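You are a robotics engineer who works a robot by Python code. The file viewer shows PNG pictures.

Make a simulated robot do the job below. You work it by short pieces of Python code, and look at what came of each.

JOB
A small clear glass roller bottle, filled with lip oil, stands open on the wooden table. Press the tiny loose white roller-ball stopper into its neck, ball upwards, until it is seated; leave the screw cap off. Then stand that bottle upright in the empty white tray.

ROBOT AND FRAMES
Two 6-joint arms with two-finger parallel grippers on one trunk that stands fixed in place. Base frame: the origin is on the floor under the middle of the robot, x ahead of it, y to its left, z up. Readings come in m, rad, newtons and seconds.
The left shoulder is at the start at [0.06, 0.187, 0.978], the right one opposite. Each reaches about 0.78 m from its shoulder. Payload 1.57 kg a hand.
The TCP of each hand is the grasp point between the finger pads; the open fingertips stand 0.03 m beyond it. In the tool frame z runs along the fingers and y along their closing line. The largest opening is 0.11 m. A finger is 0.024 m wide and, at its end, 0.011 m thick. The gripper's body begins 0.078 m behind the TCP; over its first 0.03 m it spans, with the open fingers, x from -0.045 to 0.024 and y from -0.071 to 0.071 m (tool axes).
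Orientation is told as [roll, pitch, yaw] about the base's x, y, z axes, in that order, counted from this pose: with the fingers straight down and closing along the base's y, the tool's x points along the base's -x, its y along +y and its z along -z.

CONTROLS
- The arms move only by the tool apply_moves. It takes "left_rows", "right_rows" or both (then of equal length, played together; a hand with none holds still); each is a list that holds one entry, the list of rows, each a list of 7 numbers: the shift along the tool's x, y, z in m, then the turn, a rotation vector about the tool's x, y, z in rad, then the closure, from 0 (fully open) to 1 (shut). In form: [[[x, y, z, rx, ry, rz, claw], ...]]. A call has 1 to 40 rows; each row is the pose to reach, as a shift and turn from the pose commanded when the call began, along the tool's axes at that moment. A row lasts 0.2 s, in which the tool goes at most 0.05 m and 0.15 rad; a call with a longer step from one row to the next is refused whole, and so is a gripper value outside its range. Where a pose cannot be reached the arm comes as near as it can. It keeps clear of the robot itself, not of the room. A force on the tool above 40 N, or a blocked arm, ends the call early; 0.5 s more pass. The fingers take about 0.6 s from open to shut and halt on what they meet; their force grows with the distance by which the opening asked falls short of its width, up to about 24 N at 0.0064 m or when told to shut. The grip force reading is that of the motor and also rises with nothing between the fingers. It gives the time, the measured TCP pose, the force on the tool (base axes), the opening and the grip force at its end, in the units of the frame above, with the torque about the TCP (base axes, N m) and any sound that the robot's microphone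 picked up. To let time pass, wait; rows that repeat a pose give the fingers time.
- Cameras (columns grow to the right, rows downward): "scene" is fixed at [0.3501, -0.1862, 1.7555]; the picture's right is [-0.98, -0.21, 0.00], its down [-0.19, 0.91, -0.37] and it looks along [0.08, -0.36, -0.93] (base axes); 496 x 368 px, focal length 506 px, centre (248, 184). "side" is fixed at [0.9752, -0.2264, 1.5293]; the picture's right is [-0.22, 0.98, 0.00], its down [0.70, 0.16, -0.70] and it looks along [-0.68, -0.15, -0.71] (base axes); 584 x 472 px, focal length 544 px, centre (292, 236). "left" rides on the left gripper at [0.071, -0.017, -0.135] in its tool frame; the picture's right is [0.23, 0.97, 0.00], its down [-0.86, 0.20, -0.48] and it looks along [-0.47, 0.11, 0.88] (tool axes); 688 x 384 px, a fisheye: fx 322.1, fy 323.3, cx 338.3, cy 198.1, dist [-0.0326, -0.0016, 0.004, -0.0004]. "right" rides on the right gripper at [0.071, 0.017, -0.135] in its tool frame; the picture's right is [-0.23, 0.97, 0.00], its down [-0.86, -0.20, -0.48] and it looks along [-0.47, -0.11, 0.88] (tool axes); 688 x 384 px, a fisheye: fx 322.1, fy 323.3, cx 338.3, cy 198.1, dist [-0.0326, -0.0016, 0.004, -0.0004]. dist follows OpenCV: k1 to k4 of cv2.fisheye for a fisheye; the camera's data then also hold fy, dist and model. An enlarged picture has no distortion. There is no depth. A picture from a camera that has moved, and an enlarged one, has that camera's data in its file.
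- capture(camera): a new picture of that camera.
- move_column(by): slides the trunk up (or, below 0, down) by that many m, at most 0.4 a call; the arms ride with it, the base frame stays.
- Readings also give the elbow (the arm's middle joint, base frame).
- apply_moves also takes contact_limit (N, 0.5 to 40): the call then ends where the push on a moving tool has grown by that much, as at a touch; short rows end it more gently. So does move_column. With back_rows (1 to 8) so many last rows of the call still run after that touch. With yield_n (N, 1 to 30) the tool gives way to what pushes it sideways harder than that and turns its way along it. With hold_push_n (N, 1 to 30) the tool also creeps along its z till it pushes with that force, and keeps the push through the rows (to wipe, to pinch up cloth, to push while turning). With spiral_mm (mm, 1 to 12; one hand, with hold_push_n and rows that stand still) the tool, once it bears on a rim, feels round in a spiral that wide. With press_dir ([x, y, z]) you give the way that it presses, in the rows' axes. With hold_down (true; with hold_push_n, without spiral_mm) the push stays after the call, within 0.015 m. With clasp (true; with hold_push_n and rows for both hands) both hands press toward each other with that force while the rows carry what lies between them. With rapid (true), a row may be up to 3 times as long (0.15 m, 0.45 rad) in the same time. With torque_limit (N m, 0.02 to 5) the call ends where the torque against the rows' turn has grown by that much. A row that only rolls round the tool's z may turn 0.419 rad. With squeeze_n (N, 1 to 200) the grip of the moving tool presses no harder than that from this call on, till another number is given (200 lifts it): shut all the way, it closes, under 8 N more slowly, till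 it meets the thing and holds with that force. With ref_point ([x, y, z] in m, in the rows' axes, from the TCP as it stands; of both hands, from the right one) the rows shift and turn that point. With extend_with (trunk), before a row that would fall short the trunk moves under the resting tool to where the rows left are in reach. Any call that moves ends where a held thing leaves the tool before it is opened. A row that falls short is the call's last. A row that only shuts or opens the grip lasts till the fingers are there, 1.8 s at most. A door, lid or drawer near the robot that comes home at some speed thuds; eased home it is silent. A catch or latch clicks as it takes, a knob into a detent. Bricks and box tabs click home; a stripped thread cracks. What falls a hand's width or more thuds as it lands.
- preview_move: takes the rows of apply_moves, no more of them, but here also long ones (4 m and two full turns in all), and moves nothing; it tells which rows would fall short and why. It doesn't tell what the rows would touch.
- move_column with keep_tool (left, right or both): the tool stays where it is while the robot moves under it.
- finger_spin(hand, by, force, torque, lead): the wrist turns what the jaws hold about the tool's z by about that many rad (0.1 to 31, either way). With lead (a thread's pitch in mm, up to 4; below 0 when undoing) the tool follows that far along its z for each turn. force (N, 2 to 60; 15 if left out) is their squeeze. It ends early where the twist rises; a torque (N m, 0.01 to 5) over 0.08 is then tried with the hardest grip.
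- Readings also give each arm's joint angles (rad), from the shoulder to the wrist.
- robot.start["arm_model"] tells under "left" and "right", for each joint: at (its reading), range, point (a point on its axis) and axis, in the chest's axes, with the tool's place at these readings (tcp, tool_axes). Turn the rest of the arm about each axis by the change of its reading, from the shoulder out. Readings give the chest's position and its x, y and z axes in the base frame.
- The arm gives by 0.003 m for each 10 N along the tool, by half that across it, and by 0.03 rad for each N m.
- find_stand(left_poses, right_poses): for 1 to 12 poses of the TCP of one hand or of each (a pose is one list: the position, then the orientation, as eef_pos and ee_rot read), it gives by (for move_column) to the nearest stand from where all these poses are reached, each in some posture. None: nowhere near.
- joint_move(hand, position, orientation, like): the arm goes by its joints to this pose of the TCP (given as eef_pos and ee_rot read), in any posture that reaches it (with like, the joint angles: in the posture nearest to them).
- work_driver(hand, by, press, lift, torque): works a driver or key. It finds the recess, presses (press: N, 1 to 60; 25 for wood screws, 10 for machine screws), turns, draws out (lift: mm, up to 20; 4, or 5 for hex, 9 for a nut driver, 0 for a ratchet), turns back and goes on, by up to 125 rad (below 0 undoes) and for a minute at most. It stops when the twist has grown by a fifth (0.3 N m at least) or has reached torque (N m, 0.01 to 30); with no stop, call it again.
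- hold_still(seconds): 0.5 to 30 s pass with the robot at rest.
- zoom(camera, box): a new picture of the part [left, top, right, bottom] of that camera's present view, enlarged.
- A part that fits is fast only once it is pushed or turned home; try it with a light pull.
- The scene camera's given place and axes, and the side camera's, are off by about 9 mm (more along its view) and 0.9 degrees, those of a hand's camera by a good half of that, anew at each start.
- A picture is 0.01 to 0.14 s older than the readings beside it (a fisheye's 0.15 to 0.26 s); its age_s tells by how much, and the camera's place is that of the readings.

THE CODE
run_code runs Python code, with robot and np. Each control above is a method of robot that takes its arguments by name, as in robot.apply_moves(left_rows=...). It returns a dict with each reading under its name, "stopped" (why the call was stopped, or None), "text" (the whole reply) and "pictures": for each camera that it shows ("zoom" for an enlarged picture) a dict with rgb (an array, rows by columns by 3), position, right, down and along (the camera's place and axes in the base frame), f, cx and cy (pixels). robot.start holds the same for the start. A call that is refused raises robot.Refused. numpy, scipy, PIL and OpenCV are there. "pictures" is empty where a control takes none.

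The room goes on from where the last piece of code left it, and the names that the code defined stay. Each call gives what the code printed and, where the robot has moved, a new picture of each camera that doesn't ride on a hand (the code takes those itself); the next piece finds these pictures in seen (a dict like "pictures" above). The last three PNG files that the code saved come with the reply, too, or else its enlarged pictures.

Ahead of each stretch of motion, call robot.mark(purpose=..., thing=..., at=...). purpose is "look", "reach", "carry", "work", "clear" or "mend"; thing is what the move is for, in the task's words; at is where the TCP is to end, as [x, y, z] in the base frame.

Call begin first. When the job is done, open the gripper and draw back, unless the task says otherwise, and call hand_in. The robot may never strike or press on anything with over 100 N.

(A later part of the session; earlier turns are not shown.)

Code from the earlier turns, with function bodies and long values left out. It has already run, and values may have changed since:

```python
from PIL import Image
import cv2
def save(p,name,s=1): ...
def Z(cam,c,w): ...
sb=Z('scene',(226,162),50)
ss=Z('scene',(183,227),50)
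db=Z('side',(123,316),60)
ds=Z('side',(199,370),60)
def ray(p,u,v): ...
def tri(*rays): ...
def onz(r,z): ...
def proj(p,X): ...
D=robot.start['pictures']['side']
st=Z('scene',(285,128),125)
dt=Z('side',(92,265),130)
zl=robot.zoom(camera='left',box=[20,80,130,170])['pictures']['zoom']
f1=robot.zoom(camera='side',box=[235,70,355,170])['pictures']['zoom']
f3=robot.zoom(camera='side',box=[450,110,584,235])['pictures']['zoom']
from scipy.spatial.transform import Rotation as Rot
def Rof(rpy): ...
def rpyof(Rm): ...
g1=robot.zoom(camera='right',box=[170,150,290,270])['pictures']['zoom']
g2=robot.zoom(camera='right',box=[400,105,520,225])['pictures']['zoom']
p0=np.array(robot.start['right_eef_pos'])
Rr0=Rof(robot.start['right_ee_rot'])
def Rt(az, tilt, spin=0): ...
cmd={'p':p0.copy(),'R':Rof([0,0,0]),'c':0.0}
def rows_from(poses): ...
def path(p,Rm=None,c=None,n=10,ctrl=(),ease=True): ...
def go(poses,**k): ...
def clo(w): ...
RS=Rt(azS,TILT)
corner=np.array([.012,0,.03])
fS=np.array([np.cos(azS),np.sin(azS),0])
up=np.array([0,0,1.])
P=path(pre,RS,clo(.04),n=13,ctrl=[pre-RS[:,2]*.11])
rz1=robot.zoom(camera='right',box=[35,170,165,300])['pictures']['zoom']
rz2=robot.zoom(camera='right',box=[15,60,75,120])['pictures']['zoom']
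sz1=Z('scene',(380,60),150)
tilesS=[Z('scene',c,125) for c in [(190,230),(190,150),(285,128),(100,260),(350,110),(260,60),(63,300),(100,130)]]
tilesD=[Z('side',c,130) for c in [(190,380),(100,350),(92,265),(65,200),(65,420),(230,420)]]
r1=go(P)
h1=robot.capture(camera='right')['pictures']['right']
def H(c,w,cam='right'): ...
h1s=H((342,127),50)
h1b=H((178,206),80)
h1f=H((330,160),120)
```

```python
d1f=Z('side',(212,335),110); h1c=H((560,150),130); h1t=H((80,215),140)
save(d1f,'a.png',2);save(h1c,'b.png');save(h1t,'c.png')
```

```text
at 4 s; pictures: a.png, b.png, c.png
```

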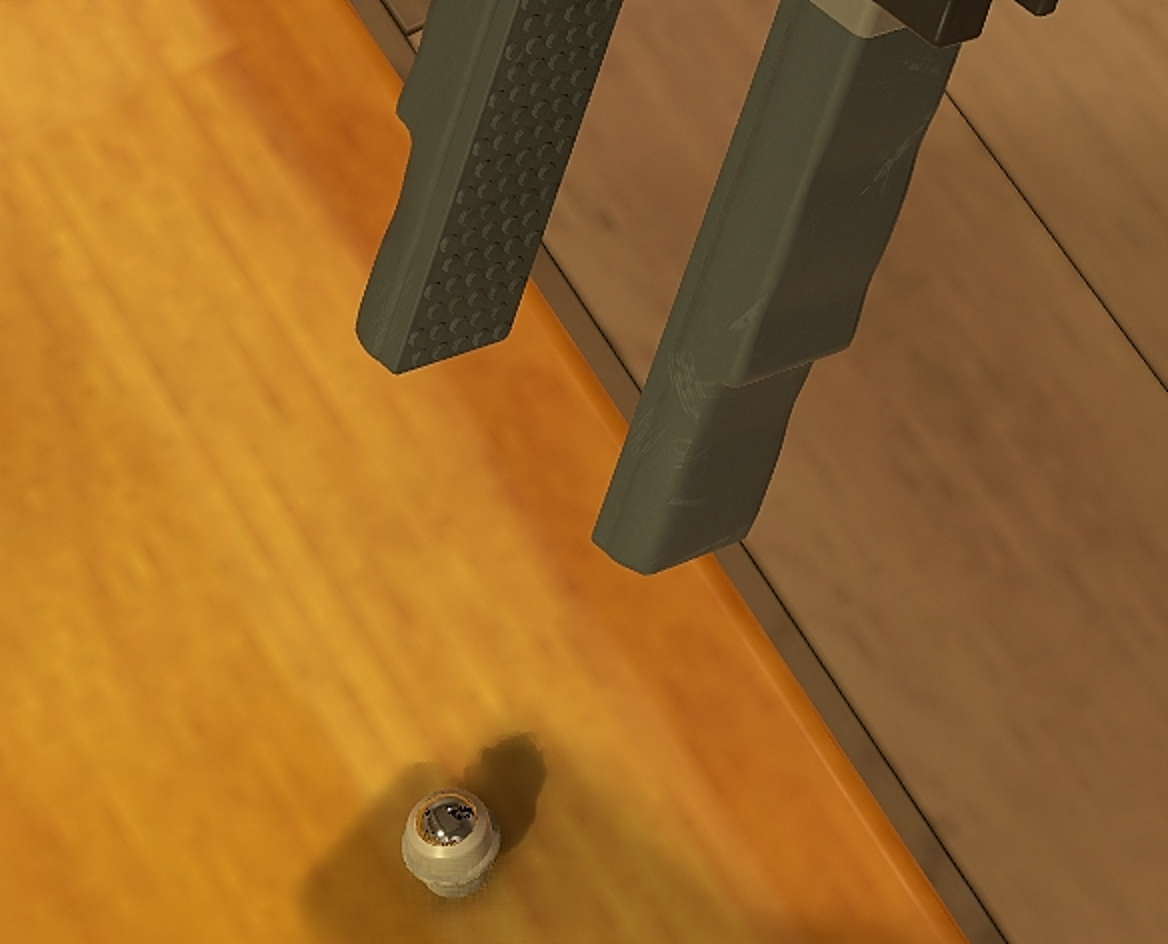

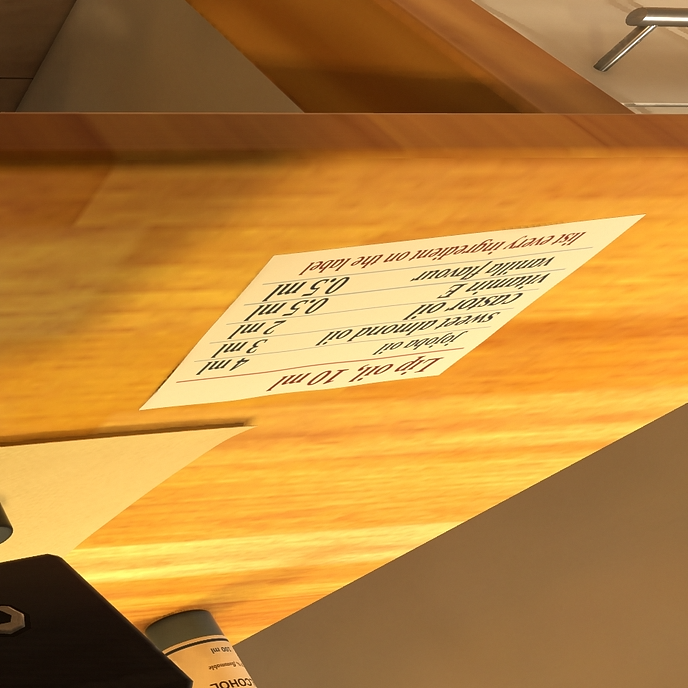

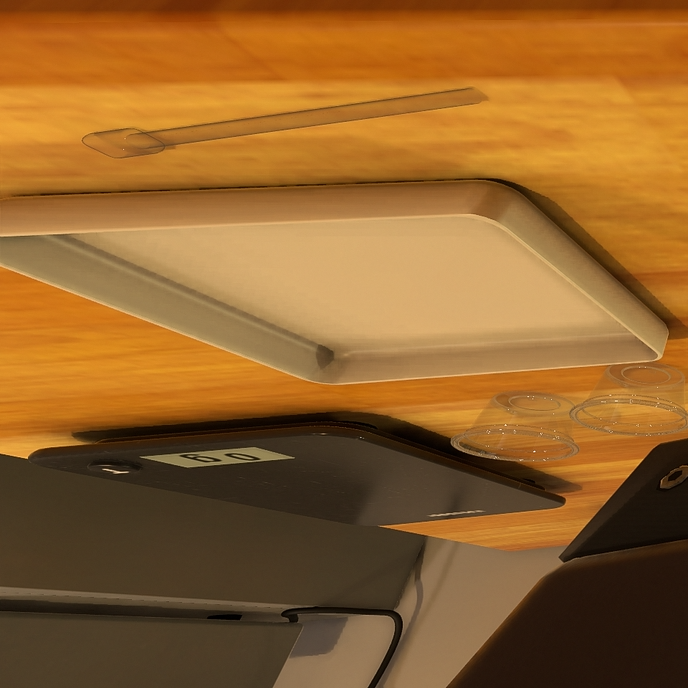

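```python
save(tilesS[6],'a.png',2);save(tilesS[0],'b.png',2);save(tilesD[0],'c.png',2)
```

```text
at 4 s; pictures: a.png, b.png, c.png
```

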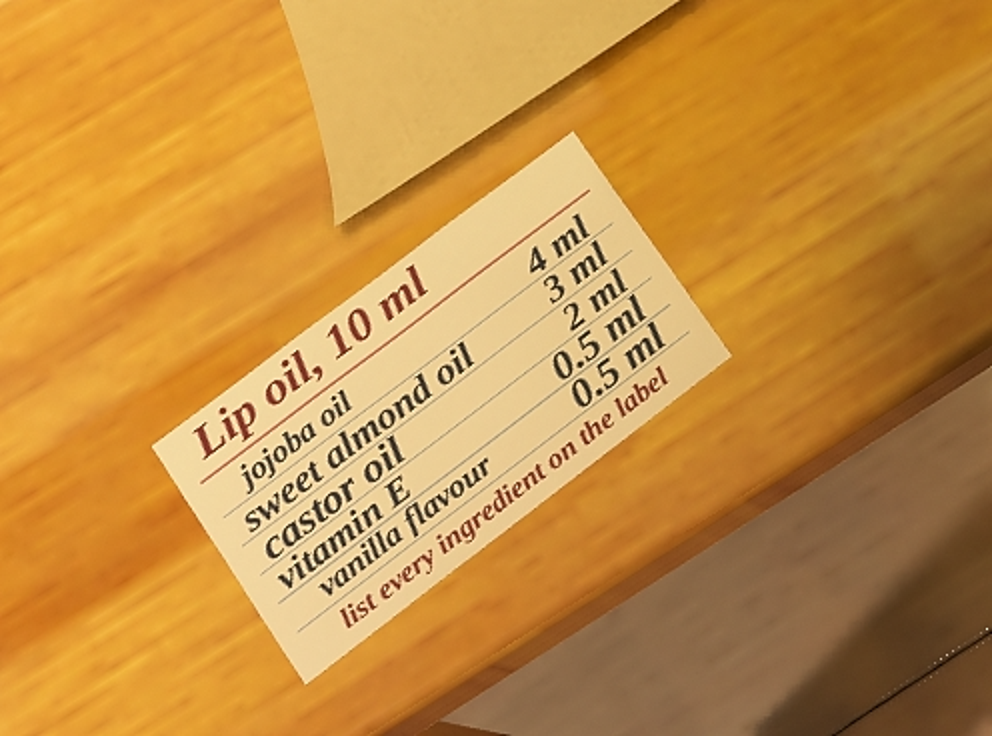

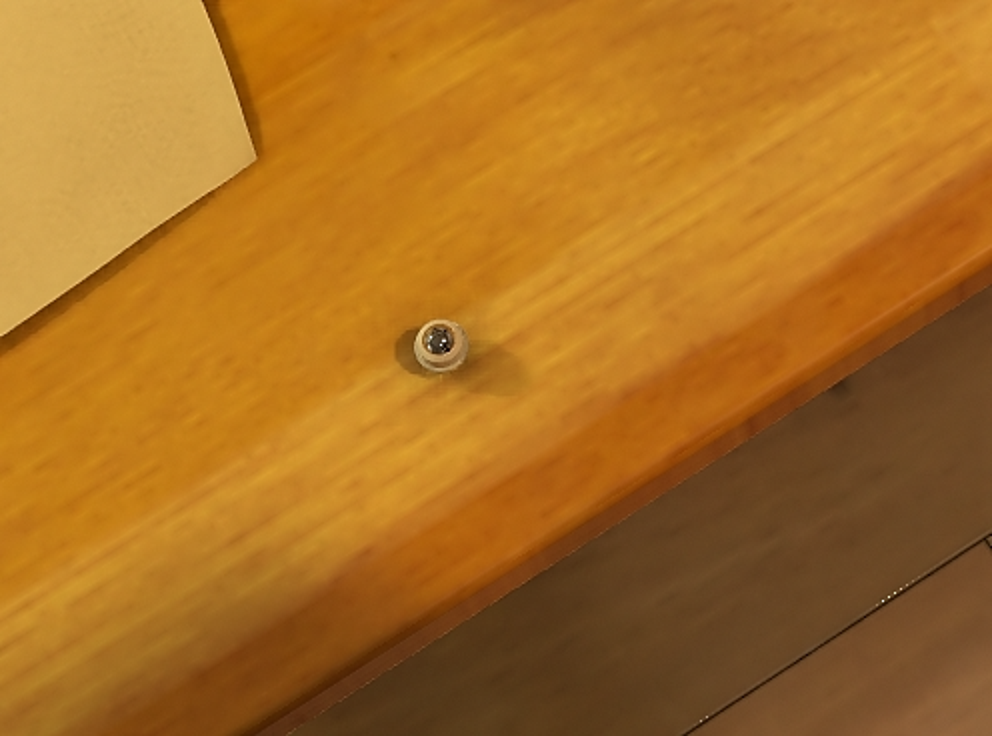

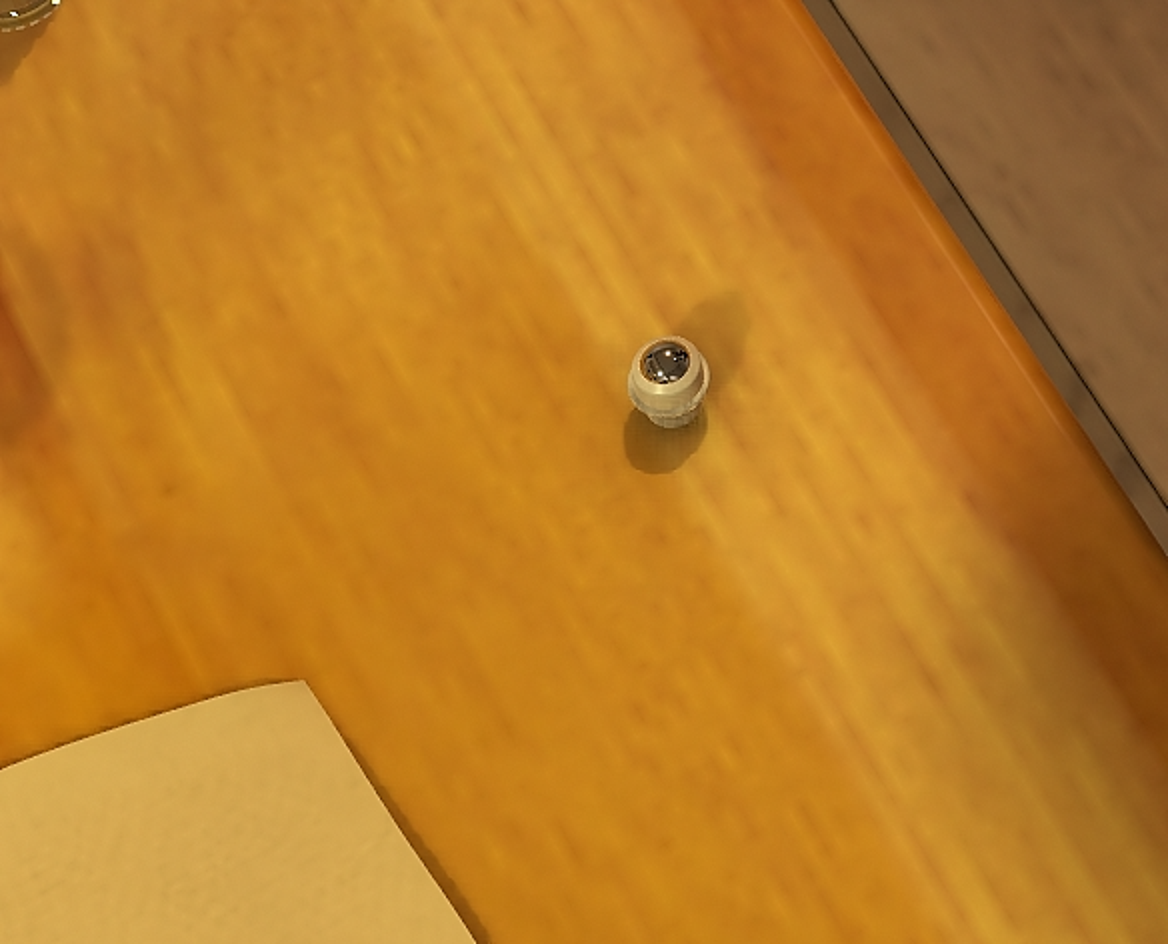

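```python
from scipy.optimize import least_squares
def camR(p):
    M=np.array([p['right'],p['down'],p['along']]).T; u,_,v=np.linalg.svd(M); return u@v
poses={0:(p0,Rr0,0.11),1:(np.array(r1['right_eef_pos']),Rof(r1['right_ee_rot']),r1['right_width']),
       'L':(np.array(robot.start['left_eef_pos']),Rof(robot.start['left_ee_rot']),0.11)}
for k,p in ((0,g1),(1,h1)):
    print(poses[k][1].T@(p['position']-poses[k][0]),Rot.from_matrix(poses[k][1].T@camR(p)).as_rotvec())
obs=[]
def O(name,cam,k,p,u,v,s=1,sig=1.2): obs.append((name,cam,k,p,(u+.5)/s-.5,(v+.5)/s-.5,sig))
O('ball','scene',None,ss,741-496,178);O('ball','side',None,ds,876-584,214);O('ball','left','L',zl,576,457);O('ball','right',1,h1s,346,398,sig=2.5)
O('mouth','scene',None,sb,240,134);O('mouth','side',None,db,257,134,sig=2);O('mouth','left','L',zl,200,318);O('mouth','right',1,h1b,344,533,sig=2)
O('pap1','scene',None,tilesS[0],257,158,2);O('pap1','side',None,tilesD[0],304,681,2);O('pap1','left','L',zl,541,522);O('pap1','right',1,h1f,450,449)
O('pap2','scene',None,tilesS[6],336,225,2);O('pap2','right',1,h1c,254,426,sig=2)
for n,a,b in (('c1',(573,131),(139,409)),('c2',(732,355),(273,256)),('c3',(306,685),(646,213)),('c4',(151,446),(440,375))):
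    O(n,'scene',None,tilesS[6],*a,2);O(n,'right',1,h1c,*b)
for n,a,b,c in (('d1',(45,216),(283,362),(294,459)),('d2',(84,261),(285,339),(252,448)),('d3',(213,186),(177,298),(139,457)),('d4',(174,145),(177,323),(186,467))):
    O(n,'scene',None,sz1,*a,2);O(n,'right',0,rz1,*b);O(n,'right',1,h1t,*c,sig=2)
O('tc','scene',None,sz1,898,592,2,sig=2);O('tc','side',None,D,98,151);O('tc','right',0,rz2,198,594,sig=3)
# finger corners: (pose, sx, sy)
O((0,1,-1),'right',0,g1,412,120);O((0,-1,-1),'right',0,g1,480,288,sig=2);O((0,1,1),'right',0,g2,113,180);O((0,-1,1),'right',0,g2,128,358,sig=4)
O((1,1,-1),'right',1,h1f,126,316);O((1,1,1),'right',1,h1f,529,228);O((1,1,1),'right',1,h1s,512,433,sig=2)
O((1,-1,-1),'side',None,d1f,398,375,2);O((1,1,-1),'side',None,d1f,510,337,2);O((1,-1,1),'side',None,d1f,591,541,2)
O((0,-1,-1),'side',None,f1,243,757,2);O((0,-1,1),'side',None,f1,861,838,2)
O(('L',-1,-1),'side',None,f3,302,743,2);O(('L',-1,1),'side',None,f3,979,840,2)
cams=['scene','side','left','right']
def corrcam(p,dc,dp=None,pose=None):
    Rc=camR(p); pos=np.array(p['position'])+Rc@dc[:3]; Rc=Rc@Rot.from_rotvec(dc[3:]).as_matrix()
    if dp is not None:
        Q=Rot.from_rotvec(dp[3:]).as_matrix(); pos=pose[0]+dp[:3]+Q@(pos-pose[0]); Rc=Q@Rc
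    q=dict(p);q.update(position=pos,right=Rc[:,0],down=Rc[:,1],along=Rc[:,2]);return q
def BA(verbose=True):
    global sol
    names=sorted({o[0] for o in obs if isinstance(o[0],str)}); pk=list(poses)
    X0=[tri(*[ray(o[3],o[4],o[5]) for o in obs if o[0]==n])[0] for n in names]
    x0=np.concatenate([np.zeros(24+6*len(pk)),[.012,.0007,.03],np.ravel(X0)])
    def un(x):
        i=24+6*len(pk)
        return dict(zip(cams,x[:24].reshape(4,6))),dict(zip(pk,x[24:i].reshape(-1,6))),x[i:i+3],dict(zip(names,x[i+3:].reshape(-1,3)))
    def res(x):
        C,Pp,fg,X=un(x);r=[]
        for n,cam,k,p,u,v,sig in obs:
            q=corrcam(p,C[cam],Pp.get(k),poses.get(k))
            if isinstance(n,str): Y=X[n]
            else:
                pp,RR,w=poses[n[0]];d=Pp[n[0]]
                Y=pp+d[:3]+Rot.from_rotvec(d[3:]).as_matrix()@RR@[n[1]*fg[0],n[2]*(w/2+fg[1]),fg[2]]
            r+=list((proj(q,Y)-[u,v])/sig)
        for c in cams:
            s=1 if c in('scene','side') else .55
            r+=list(C[c]/(np.array([.006,.006,.009,.01,.01,.01])*s))
        for k in pk: r+=list(Pp[k]/np.array([.0005]*3+[.002]*3))
        r+=list((fg-[.012,.0007,.03])/[.0005,.0005,.0004])
        r+=[(X[a][2]-X['c1'][2])/.0003 for a in('c2','c3','c4')]+[(X[a][2]-X['d1'][2])/.0003 for a in('d2','d3','d4')]
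        r+=extra(X)
        return np.array(r)
    s=least_squares(res,x0,x_scale=.001)
    sol=un(s.x); sd=un(np.sqrt(np.diag(np.linalg.inv(s.jac.T@s.jac))))
    print('cost',s.cost)
    if verbose:
        for o,r in zip(obs,s.fun[:2*len(obs)].reshape(-1,2)):
            if np.abs(r).max()>1.3: print(o[:3],r)
        print(sol[0]);print(sol[1]);print(sol[2])
    for n in names: print(n,sol[3][n],sd[3][n])
extra=lambda X:[]
BA()
def CC(p,cam,k=None): return corrcam(p,sol[0][cam],sol[1].get(k),poses.get(k))
```

```text
[ 0.071   0.0175 -0.1341] [-0.3556 -0.4478  1.7593]
[ 0.072   0.0176 -0.1358] [-0.354  -0.4479  1.7557]
cost 41.714298740027154
('ball', 'left', 'L') [-1.3402  0.3387]
('mouth', 'side', None) [-0.6239 -1.8721]
('pap1', 'left', 'L') [ 1.5503 -0.2011]
((0, 1, -1), 'right', 0) [-3.1989 -1.0885]
((0, 1, 1), 'right', 0) [-0.1088 -3.0575]
((1, 1, -1), 'right', 1) [2.4865 1.2339]
((1, 1, 1), 'right', 1) [0.0838 1.4868]
((1, 1, 1), 'right', 1) [0.1671 1.4297]
{'scene': array([-0.004 , -0.0072, -0.0198,  0.0019, -0.0053,  0.0167]), 'side': array([ 0.0069,  0.0039, -0.0021,  0.003 ,  0.0052,  0.0048]), 'left': array([-0.0014, -0.0001, -0.005 ,  0.0035, -0.0009, -0.0016]), 'right': array([ 0.0026,  0.0048, -0.0058, -0.0042,  0.005 , -0.0011])}
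{0: array([-0.0002,  0.0002,  0.0003, -0.0015,  0.0002, -0.0007]), 1: array([ 0.0002, -0.0002, -0.0004,  0.0015, -0.0013,  0.0019]), 'L': array([ 0.    , -0.    ,  0.    , -0.0003,  0.0004,  0.0001])}
[0.0118 0.0007 0.0302]
ball [ 0.5595 -0.4601  0.7633] [0.0005 0.0006 0.0007]
c1 [ 0.7592 -0.3308  0.7505] [0.0014 0.0009 0.0013]
c2 [ 0.6999 -0.2828  0.7505] [0.0013 0.0008 0.0013]
c3 [ 0.7804 -0.1832  0.7504] [0.0016 0.0011 0.0014]
c4 [ 0.8403 -0.2313  0.7506] [0.0017 0.0011 0.0014]
d1 [ 0.37   -0.9834  0.7696] [0.0013 0.0026 0.0019]
d2 [ 0.3529 -0.966   0.7697] [0.0013 0.0026 0.0019]
d3 [ 0.3102 -1.0088  0.7696] [0.0014 0.0028 0.0019]
d4 [ 0.3268 -1.0253  0.7696] [0.0014 0.0029 0.0019]
mouth [ 0.4993 -0.614   0.8069] [0.0006 0.0008 0.0008]
pap1 [ 0.6244 -0.5048  0.7504] [0.0007 0.0007 0.0009]
pap2 [ 0.812  -0.2951  0.7526] [0.0017 0.001  0.0018]
tc [ 0.0418 -0.8945  0.7468] [0.0028 0.0042 0.0043]
at 4 s; pictures: none, as the robot has not moved
```

```python
tcam=np.array([.0713,.0173,-.135]); Rcam=Rot.from_rotvec([-0.3548,-0.44785,1.7575]).as_matrix()
print(Rcam.T)
def toolpose(p):
    Rm=camR(p)@Rcam.T; return np.array(p['position'])-Rm@tcam,Rm
poses[0]=toolpose(g1)+(0.11,); poses[1]=toolpose(h1)+(0.040,)
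print(poses[0][0],rpyof(poses[0][1]),poses[1][0],rpyof(poses[1][1]))
BA()
def circ(im,p,c,r,col=(255,0,0),s=1,Rm=np.eye(3),n=48):
    for a in np.linspace(0,2*np.pi,n,endpoint=False):
        uv=(proj(p,np.array(c)+r*(Rm@[np.cos(a),np.sin(a),0]))+.5)*s-.5
        cv2.circle(im,(int(round(uv[0])),int(round(uv[1]))),1,col,-1)
def big(p,s): return np.array(Image.fromarray(p['rgb']).resize((p['rgb'].shape[1]*s,p['rgb'].shape[0]*s),Image.BICUBIC))
q=CC(h1s,'right',1);B=sol[3]['ball'];zt=sol[3]['c1'][2]-.0003
im=big(q,4)
for z,r,col in ((0,.0048,(255,0,0)),(.007,.007,(0,255,0)),(.008,.007,(0,255,255)),(.0125,.006,(0,0,255)),(.0145,.0045,(255,0,255))):
    circ(im,q,[B[0],B[1],zt+z],r,col,4)
Image.fromarray(np.concatenate([im[920:1840,980:1760],(big(q,4)[920:1840,980:1760].astype(float)*1.6).clip(0,255).astype('uint8')],1)).save('a.png')
```

```text
[[-0.2268  0.974   0.0005]
 [-0.8554 -0.1989 -0.4782]
 [-0.4656 -0.1089  0.8783]]
[ 0.2474 -0.3751  1.0054] [ 0.003  -0.0005 -0.0006] [ 0.5113 -0.4407  0.845 ] [ 0.0041 -0.5245 -0.5251]
cost 32.45214932753291
('ball', 'left', 'L') [-1.4231  0.3356]
('mouth', 'side', None) [-0.613  -1.4895]
('pap1', 'left', 'L') [ 1.4808 -0.2273]
((0, 1, -1), 'right', 0) [-1.6857  0.5097]
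((0, 1, 1), 'right', 0) [ 1.7412 -0.2065]
((1, 1, -1), 'right', 1) [1.8278 0.243 ]
{'scene': array([-0.0044, -0.0059, -0.017 ,  0.0023, -0.0053,  0.017 ]), 'side': array([ 0.0056,  0.0032, -0.0008,  0.002 ,  0.0072,  0.0046]), 'left': array([-0.0019, -0.0003, -0.0041,  0.0031, -0.0007, -0.0012]), 'right': array([ 0.0024,  0.0046, -0.0059, -0.0036,  0.0069, -0.0006])}
{0: array([-0.0005,  0.0004,  0.0006, -0.0011, -0.0002,  0.0002]), 1: array([ 0.0006, -0.0003, -0.0006,  0.0013, -0.001 ,  0.0006]), 'L': array([-0.0001, -0.0001, -0.0001, -0.0004,  0.0004,  0.0002])}
[0.0118 0.0011 0.0303]
ball [ 0.5592 -0.4594  0.7635] [0.0005 0.0006 0.0007]
c1 [ 0.7583 -0.3306  0.751 ] [0.0014 0.0009 0.0013]
c2 [ 0.6992 -0.2827  0.751 ] [0.0012 0.0008 0.0013]
c3 [ 0.7795 -0.1835  0.751 ] [0.0015 0.0011 0.0014]
c4 [ 0.8392 -0.2314  0.7511] [0.0017 0.0011 0.0014]
d1 [ 0.3703 -0.982   0.7687] [0.0013 0.0026 0.0019]
d2 [ 0.3532 -0.9648  0.7688] [0.0013 0.0026 0.0019]
d3 [ 0.3106 -1.0074  0.7686] [0.0014 0.0028 0.0019]
d4 [ 0.3272 -1.0238  0.7686] [0.0014 0.0029 0.0019]
mouth [ 0.4992 -0.6128  0.8069] [0.0006 0.0008 0.0008]
pap1 [ 0.624  -0.504   0.7506] [0.0007 0.0007 0.0009]
pap2 [ 0.811  -0.295   0.7531] [0.0017 0.001  0.0018]
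tc [ 0.0429 -0.8921  0.7473] [0.0028 0.0042 0.0043]
at 4 s; pictures: a.png
```

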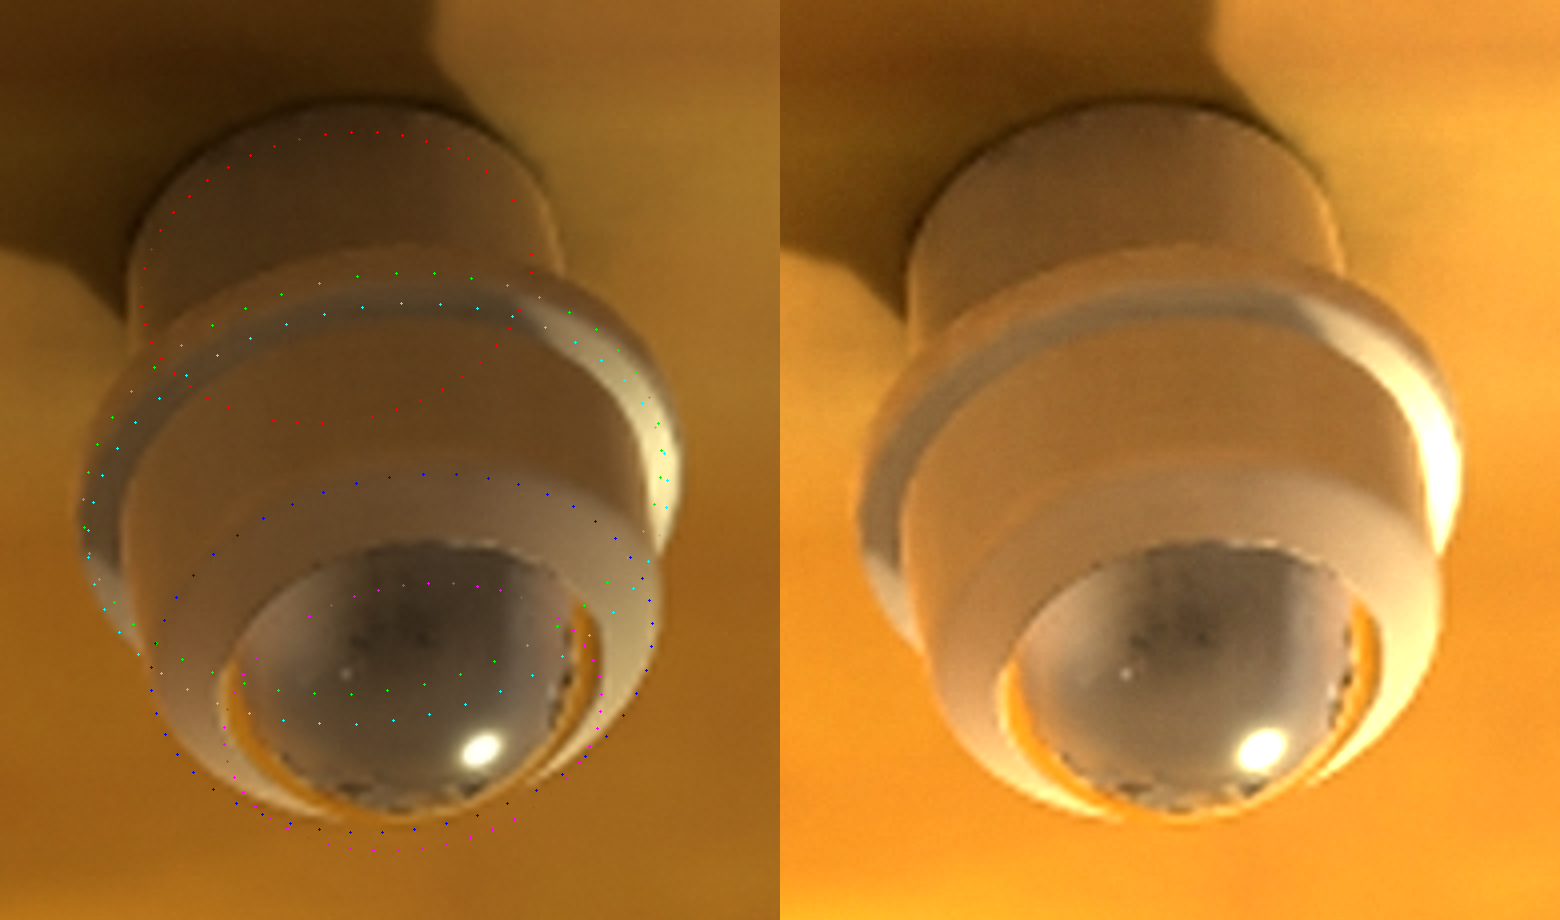

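```python
rings={'base':[(128,262),(160,190),(250,125),(350,102),(450,115),(520,165),(548,215)],
'flb':[(80,480),(100,395),(180,310),(280,262),(400,243),(520,262),(600,303),(660,375)],
'flt':[(85,520),(110,425),(200,338),(300,297),(400,283),(520,298),(600,340),(660,405),(682,470),(660,550),(140,655),(100,600)],
'hb':[(122,530),(150,445),(250,355),(400,318),(530,332),(600,378),(640,440)],
'lip':[(222,700),(260,615),(340,560),(430,542),(520,556),(585,600),(600,660),(570,740),(500,795),(400,820),(300,800),(240,755)]}
for n,pts in rings.items():
    rs=[ray(q,(u+980+.5)/4-.5,(v+920+.5)/4-.5) for u,v in pts]
    lat=np.array([.55,.835,0])
    s=least_squares(lambda x:[np.linalg.norm((onz(r,x[0])-B-lat*x[2])[:2])-x[1] for r in rs],[.755,.006,0],x_scale=.001,gtol=1e-15)
    print(n,s.x,np.abs(s.fun).max())
qb=CC(h1b,'right',1);M=sol[3]['mouth']
im=big(qb,2)
for z,r,col in ((zt,.0105,(255,0,0)),(M[2],.0075,(0,255,0)),(M[2],.0056,(0,255,255)),(M[2]-.016,.0113,(0,0,255))):
    circ(im,qb,[M[0],M[1],z],r,col,2)
Image.fromarray(im[200:1200,400:1150]).save('a.png')
for a,b in (((302,33),(82,152)),((428,185),(366,46)),((195,332),(505,285)),((72,165),(195,415))):
    print('tray',tri(ray(CC(st,'scene'),*a),ray(CC(dt,'side'),*b)))
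```

```text
base [0.7501 0.0052 0.0001] 4.1624813382293464e-05
flb [0.7569 0.0072 0.0001] 9.226479642973281e-05
flt [0.7583 0.0072 0.0001] 0.00014124451366807813
hb [0.7585 0.0063 0.0002] 7.561335551623406e-05
lip [0.7641 0.0046 0.0002] 0.00012627988113035702
tray (array([ 0.3738, -0.8307,  0.77  ]), [0.0007, 0.0007])
tray (array([ 0.2863, -0.7433,  0.7684]), [0.0002, 0.0002])
tray (array([ 0.4019, -0.6279,  0.7658]), [0.0001, 0.0001])
tray (array([ 0.4907, -0.7175,  0.7682]), [0.0002, 0.0002])
at 4 s; pictures: a.png
```

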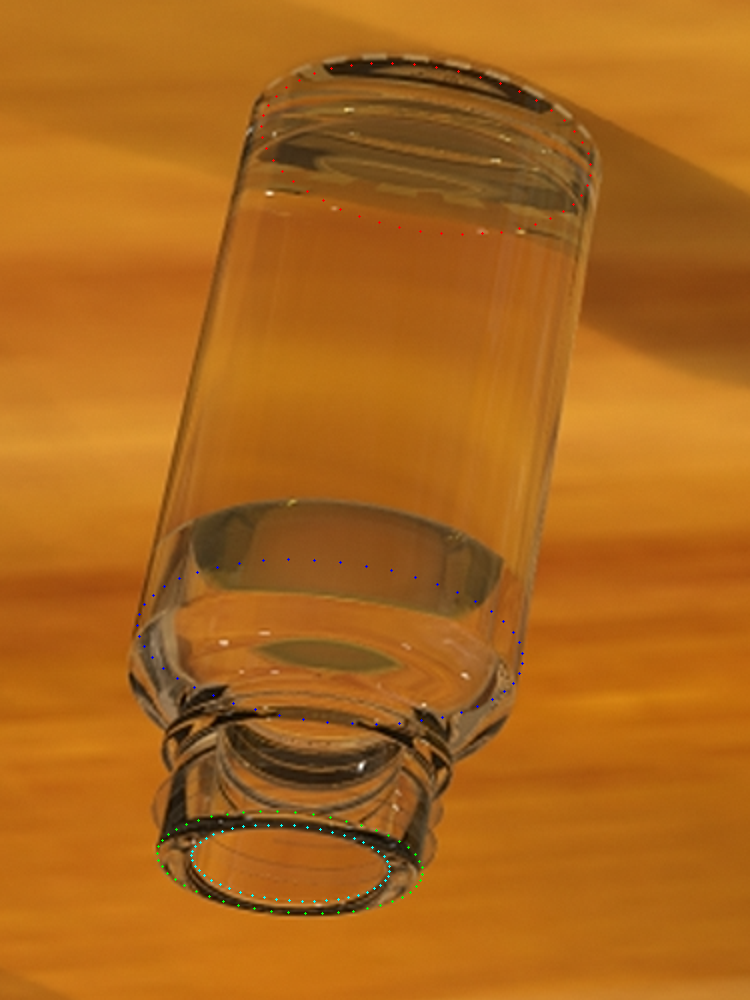

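```python
def actual(k):
    d=sol[1][k]; return poses[k][0]+d[:3],Rot.from_rotvec(d[3:]).as_matrix()@poses[k][1]
off=cmd['p']-actual(1)[0]; print(off)
zt=.7502
tgt=np.array([B[0],B[1],zt+.012])-fS*.003-RS@corner+off
P=path(tgt,RS,clo(.026),n=7,ctrl=[tgt+up*.025-fS*.008])
r2=go(P)
h2=robot.capture(camera='right')['pictures']['right']
h2s=H((328,148),76); h2b=H((130,270),110); d2f=Z('side',(197,362),80)
save(h2s,'a.png',2);save(d2f,'b.png',2);save(h2,'c.png',2)
```

```text
[ 0.0015 -0.0017 -0.0004]
stopped None
cmd [ 0.5541 -0.4573  0.7938] [-0.     -0.5236 -0.5236]
time_s: 5.5
right_eef_pos: [0.5534, -0.4557, 0.7933]
right_ee_rot: [0.006, -0.525, -0.527]
right_wrist_force: [-0.2, 0.1, 0.5]
right_ft_torque: [-0.01, 0.02, 0.01]
right_width: 0.0272
right_grip_force: 0.1
right_joint angles: [0.492, 0.808, 0.0, 1.51, -0.044, 0.298, 0.072]
right_elbow: [0.2615, -0.2958, 1.153]
right joints allow a turn about the tool's z of: [2.967, -3.142]
trunk travel left (down, up): [-0.506, 0.484]
chest position: [0.0019, -0.0013, 0.9778]
at 5 s; pictures: scene, side, a.png, b.png, c.png
```

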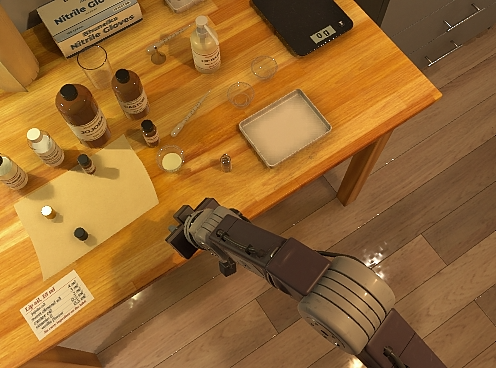

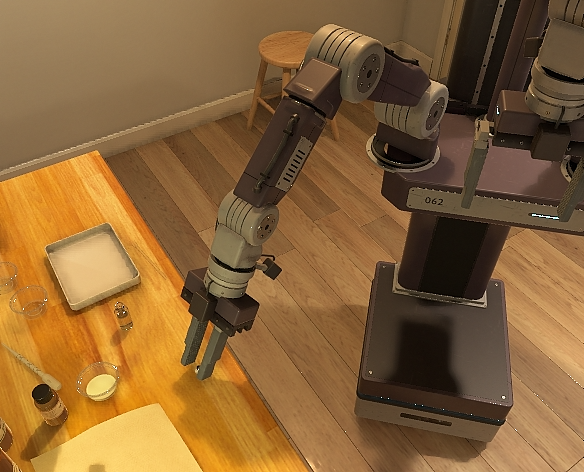

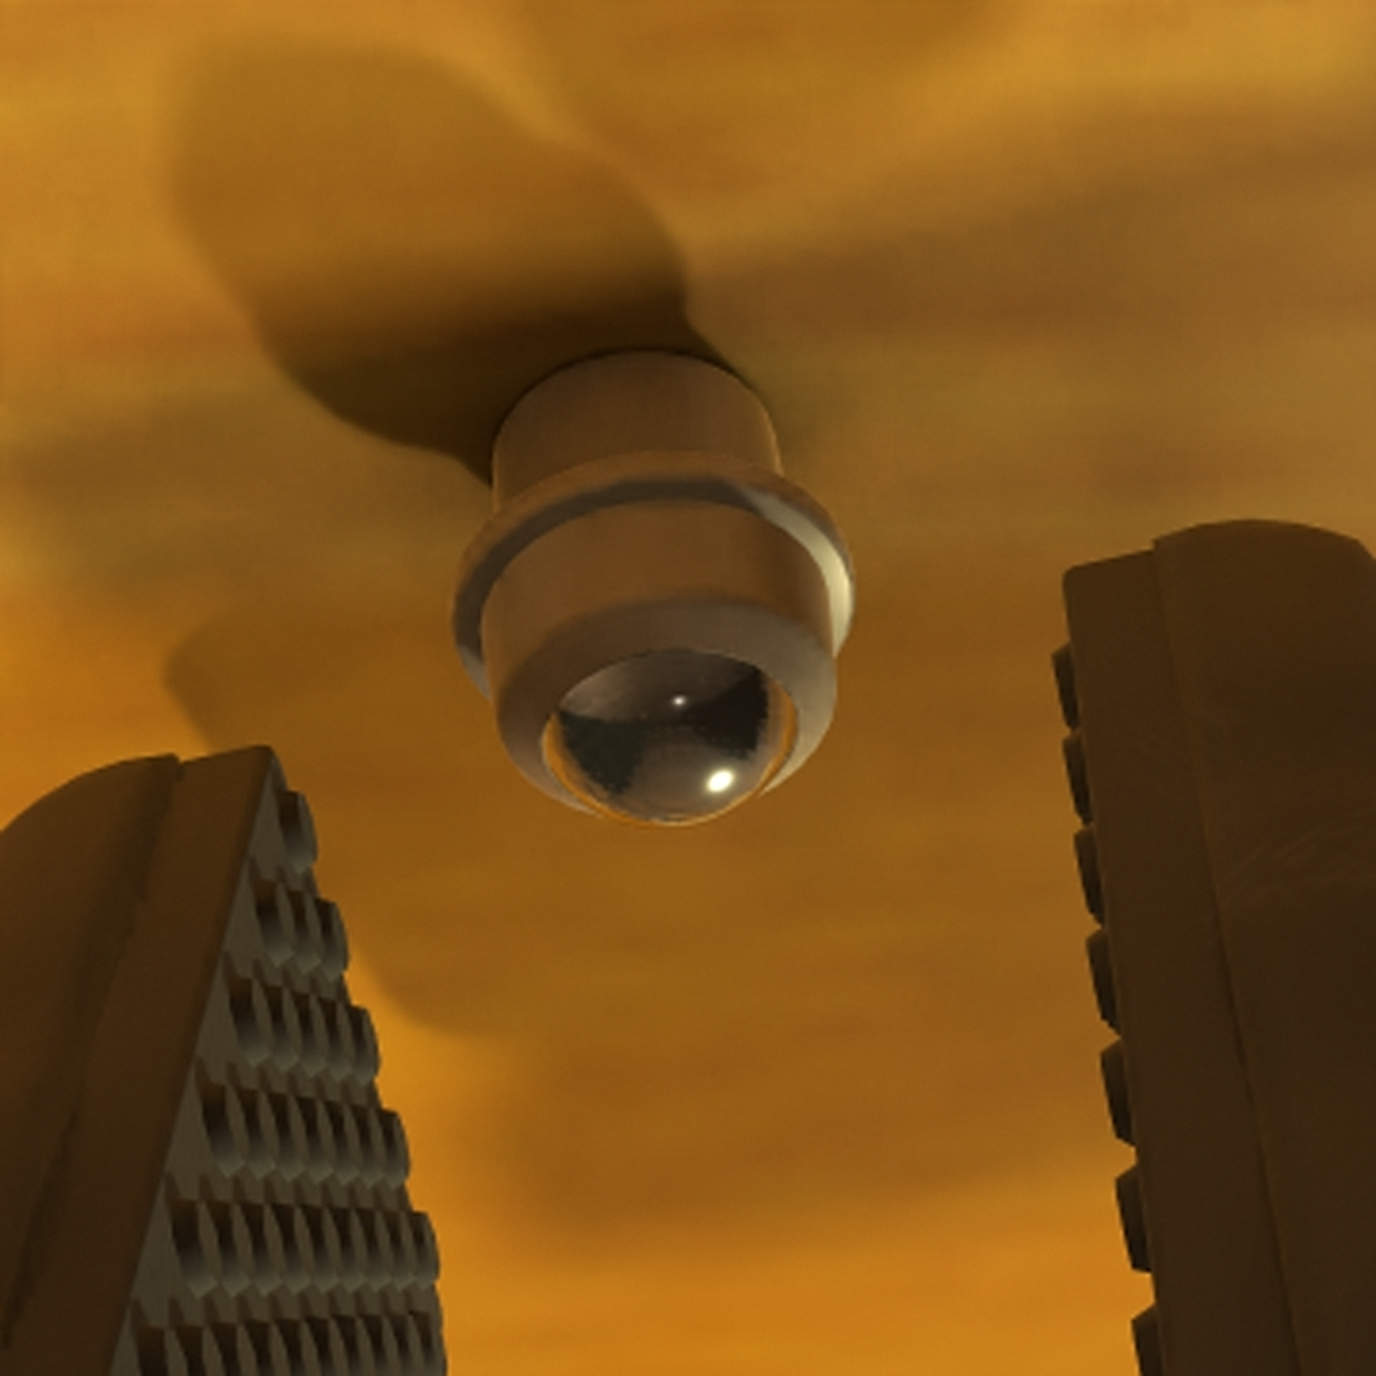

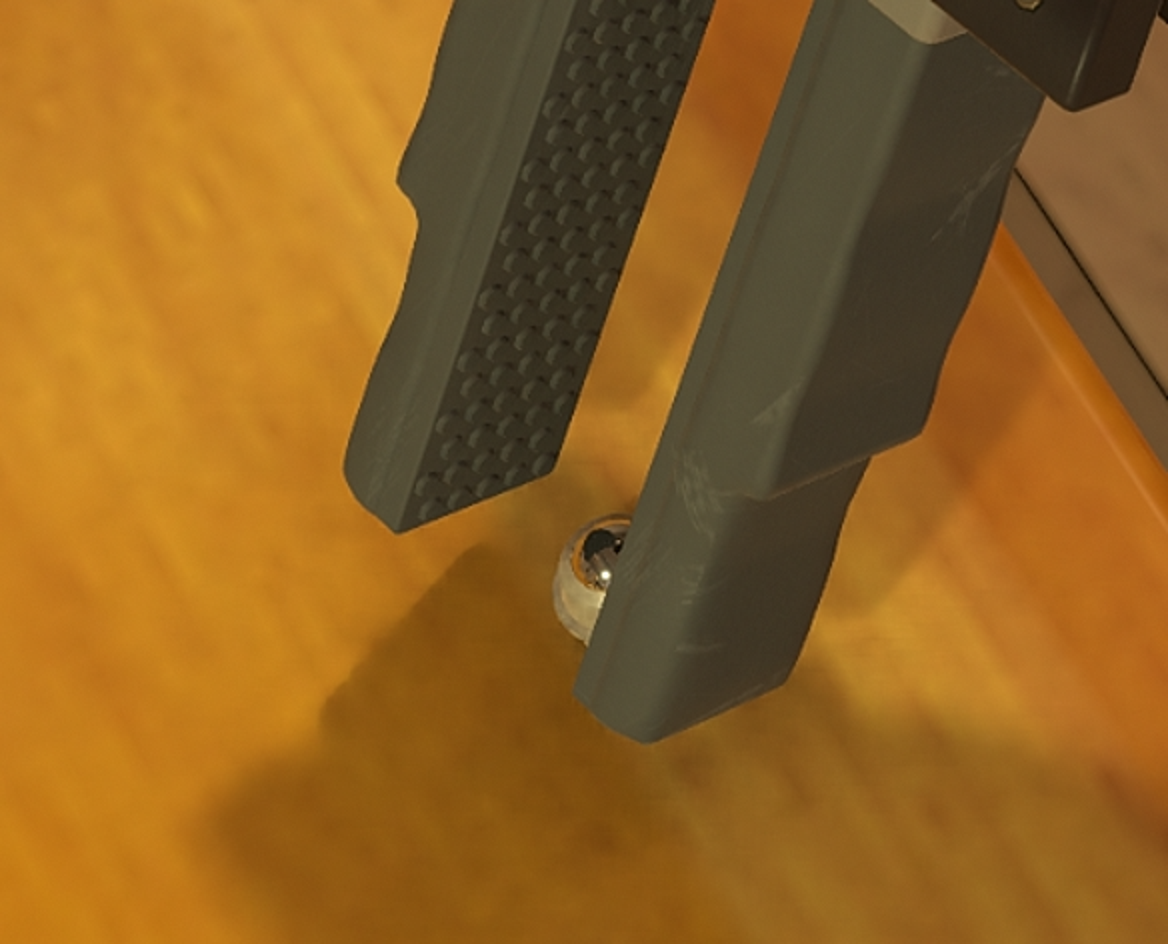

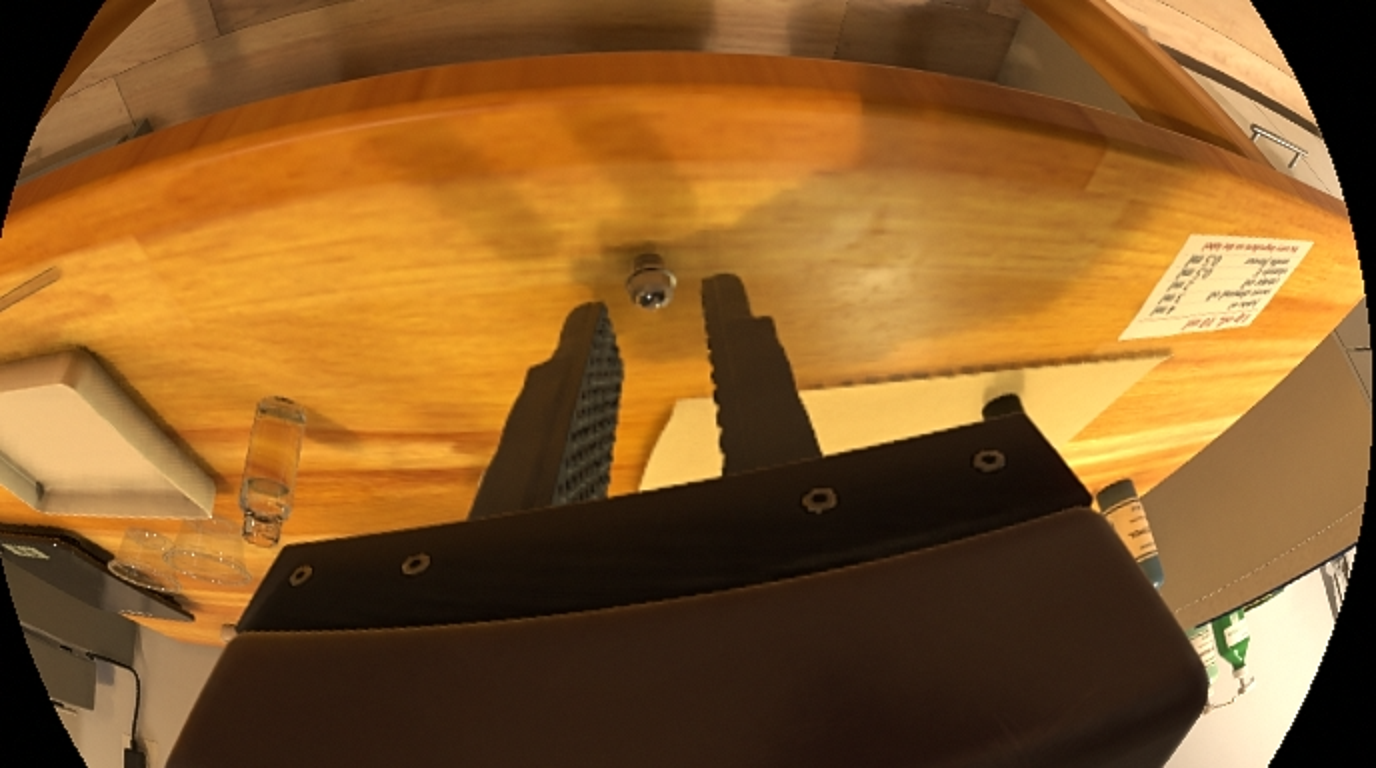

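```python
h2c=H((590,150),90); h2b=H((136,236),90); h2p=H((335,190),60)
save(h2c,'a.png');save(h2b,'b.png',2)
a=np.concatenate([big(ds,5)[850:1538,1150:1800],big(ss,5)[600:1288,950:1550],h2p['rgb']],1);Image.fromarray(a).save('c.png')
```

```text
at 5 s; pictures: a.png, b.png, c.png
```

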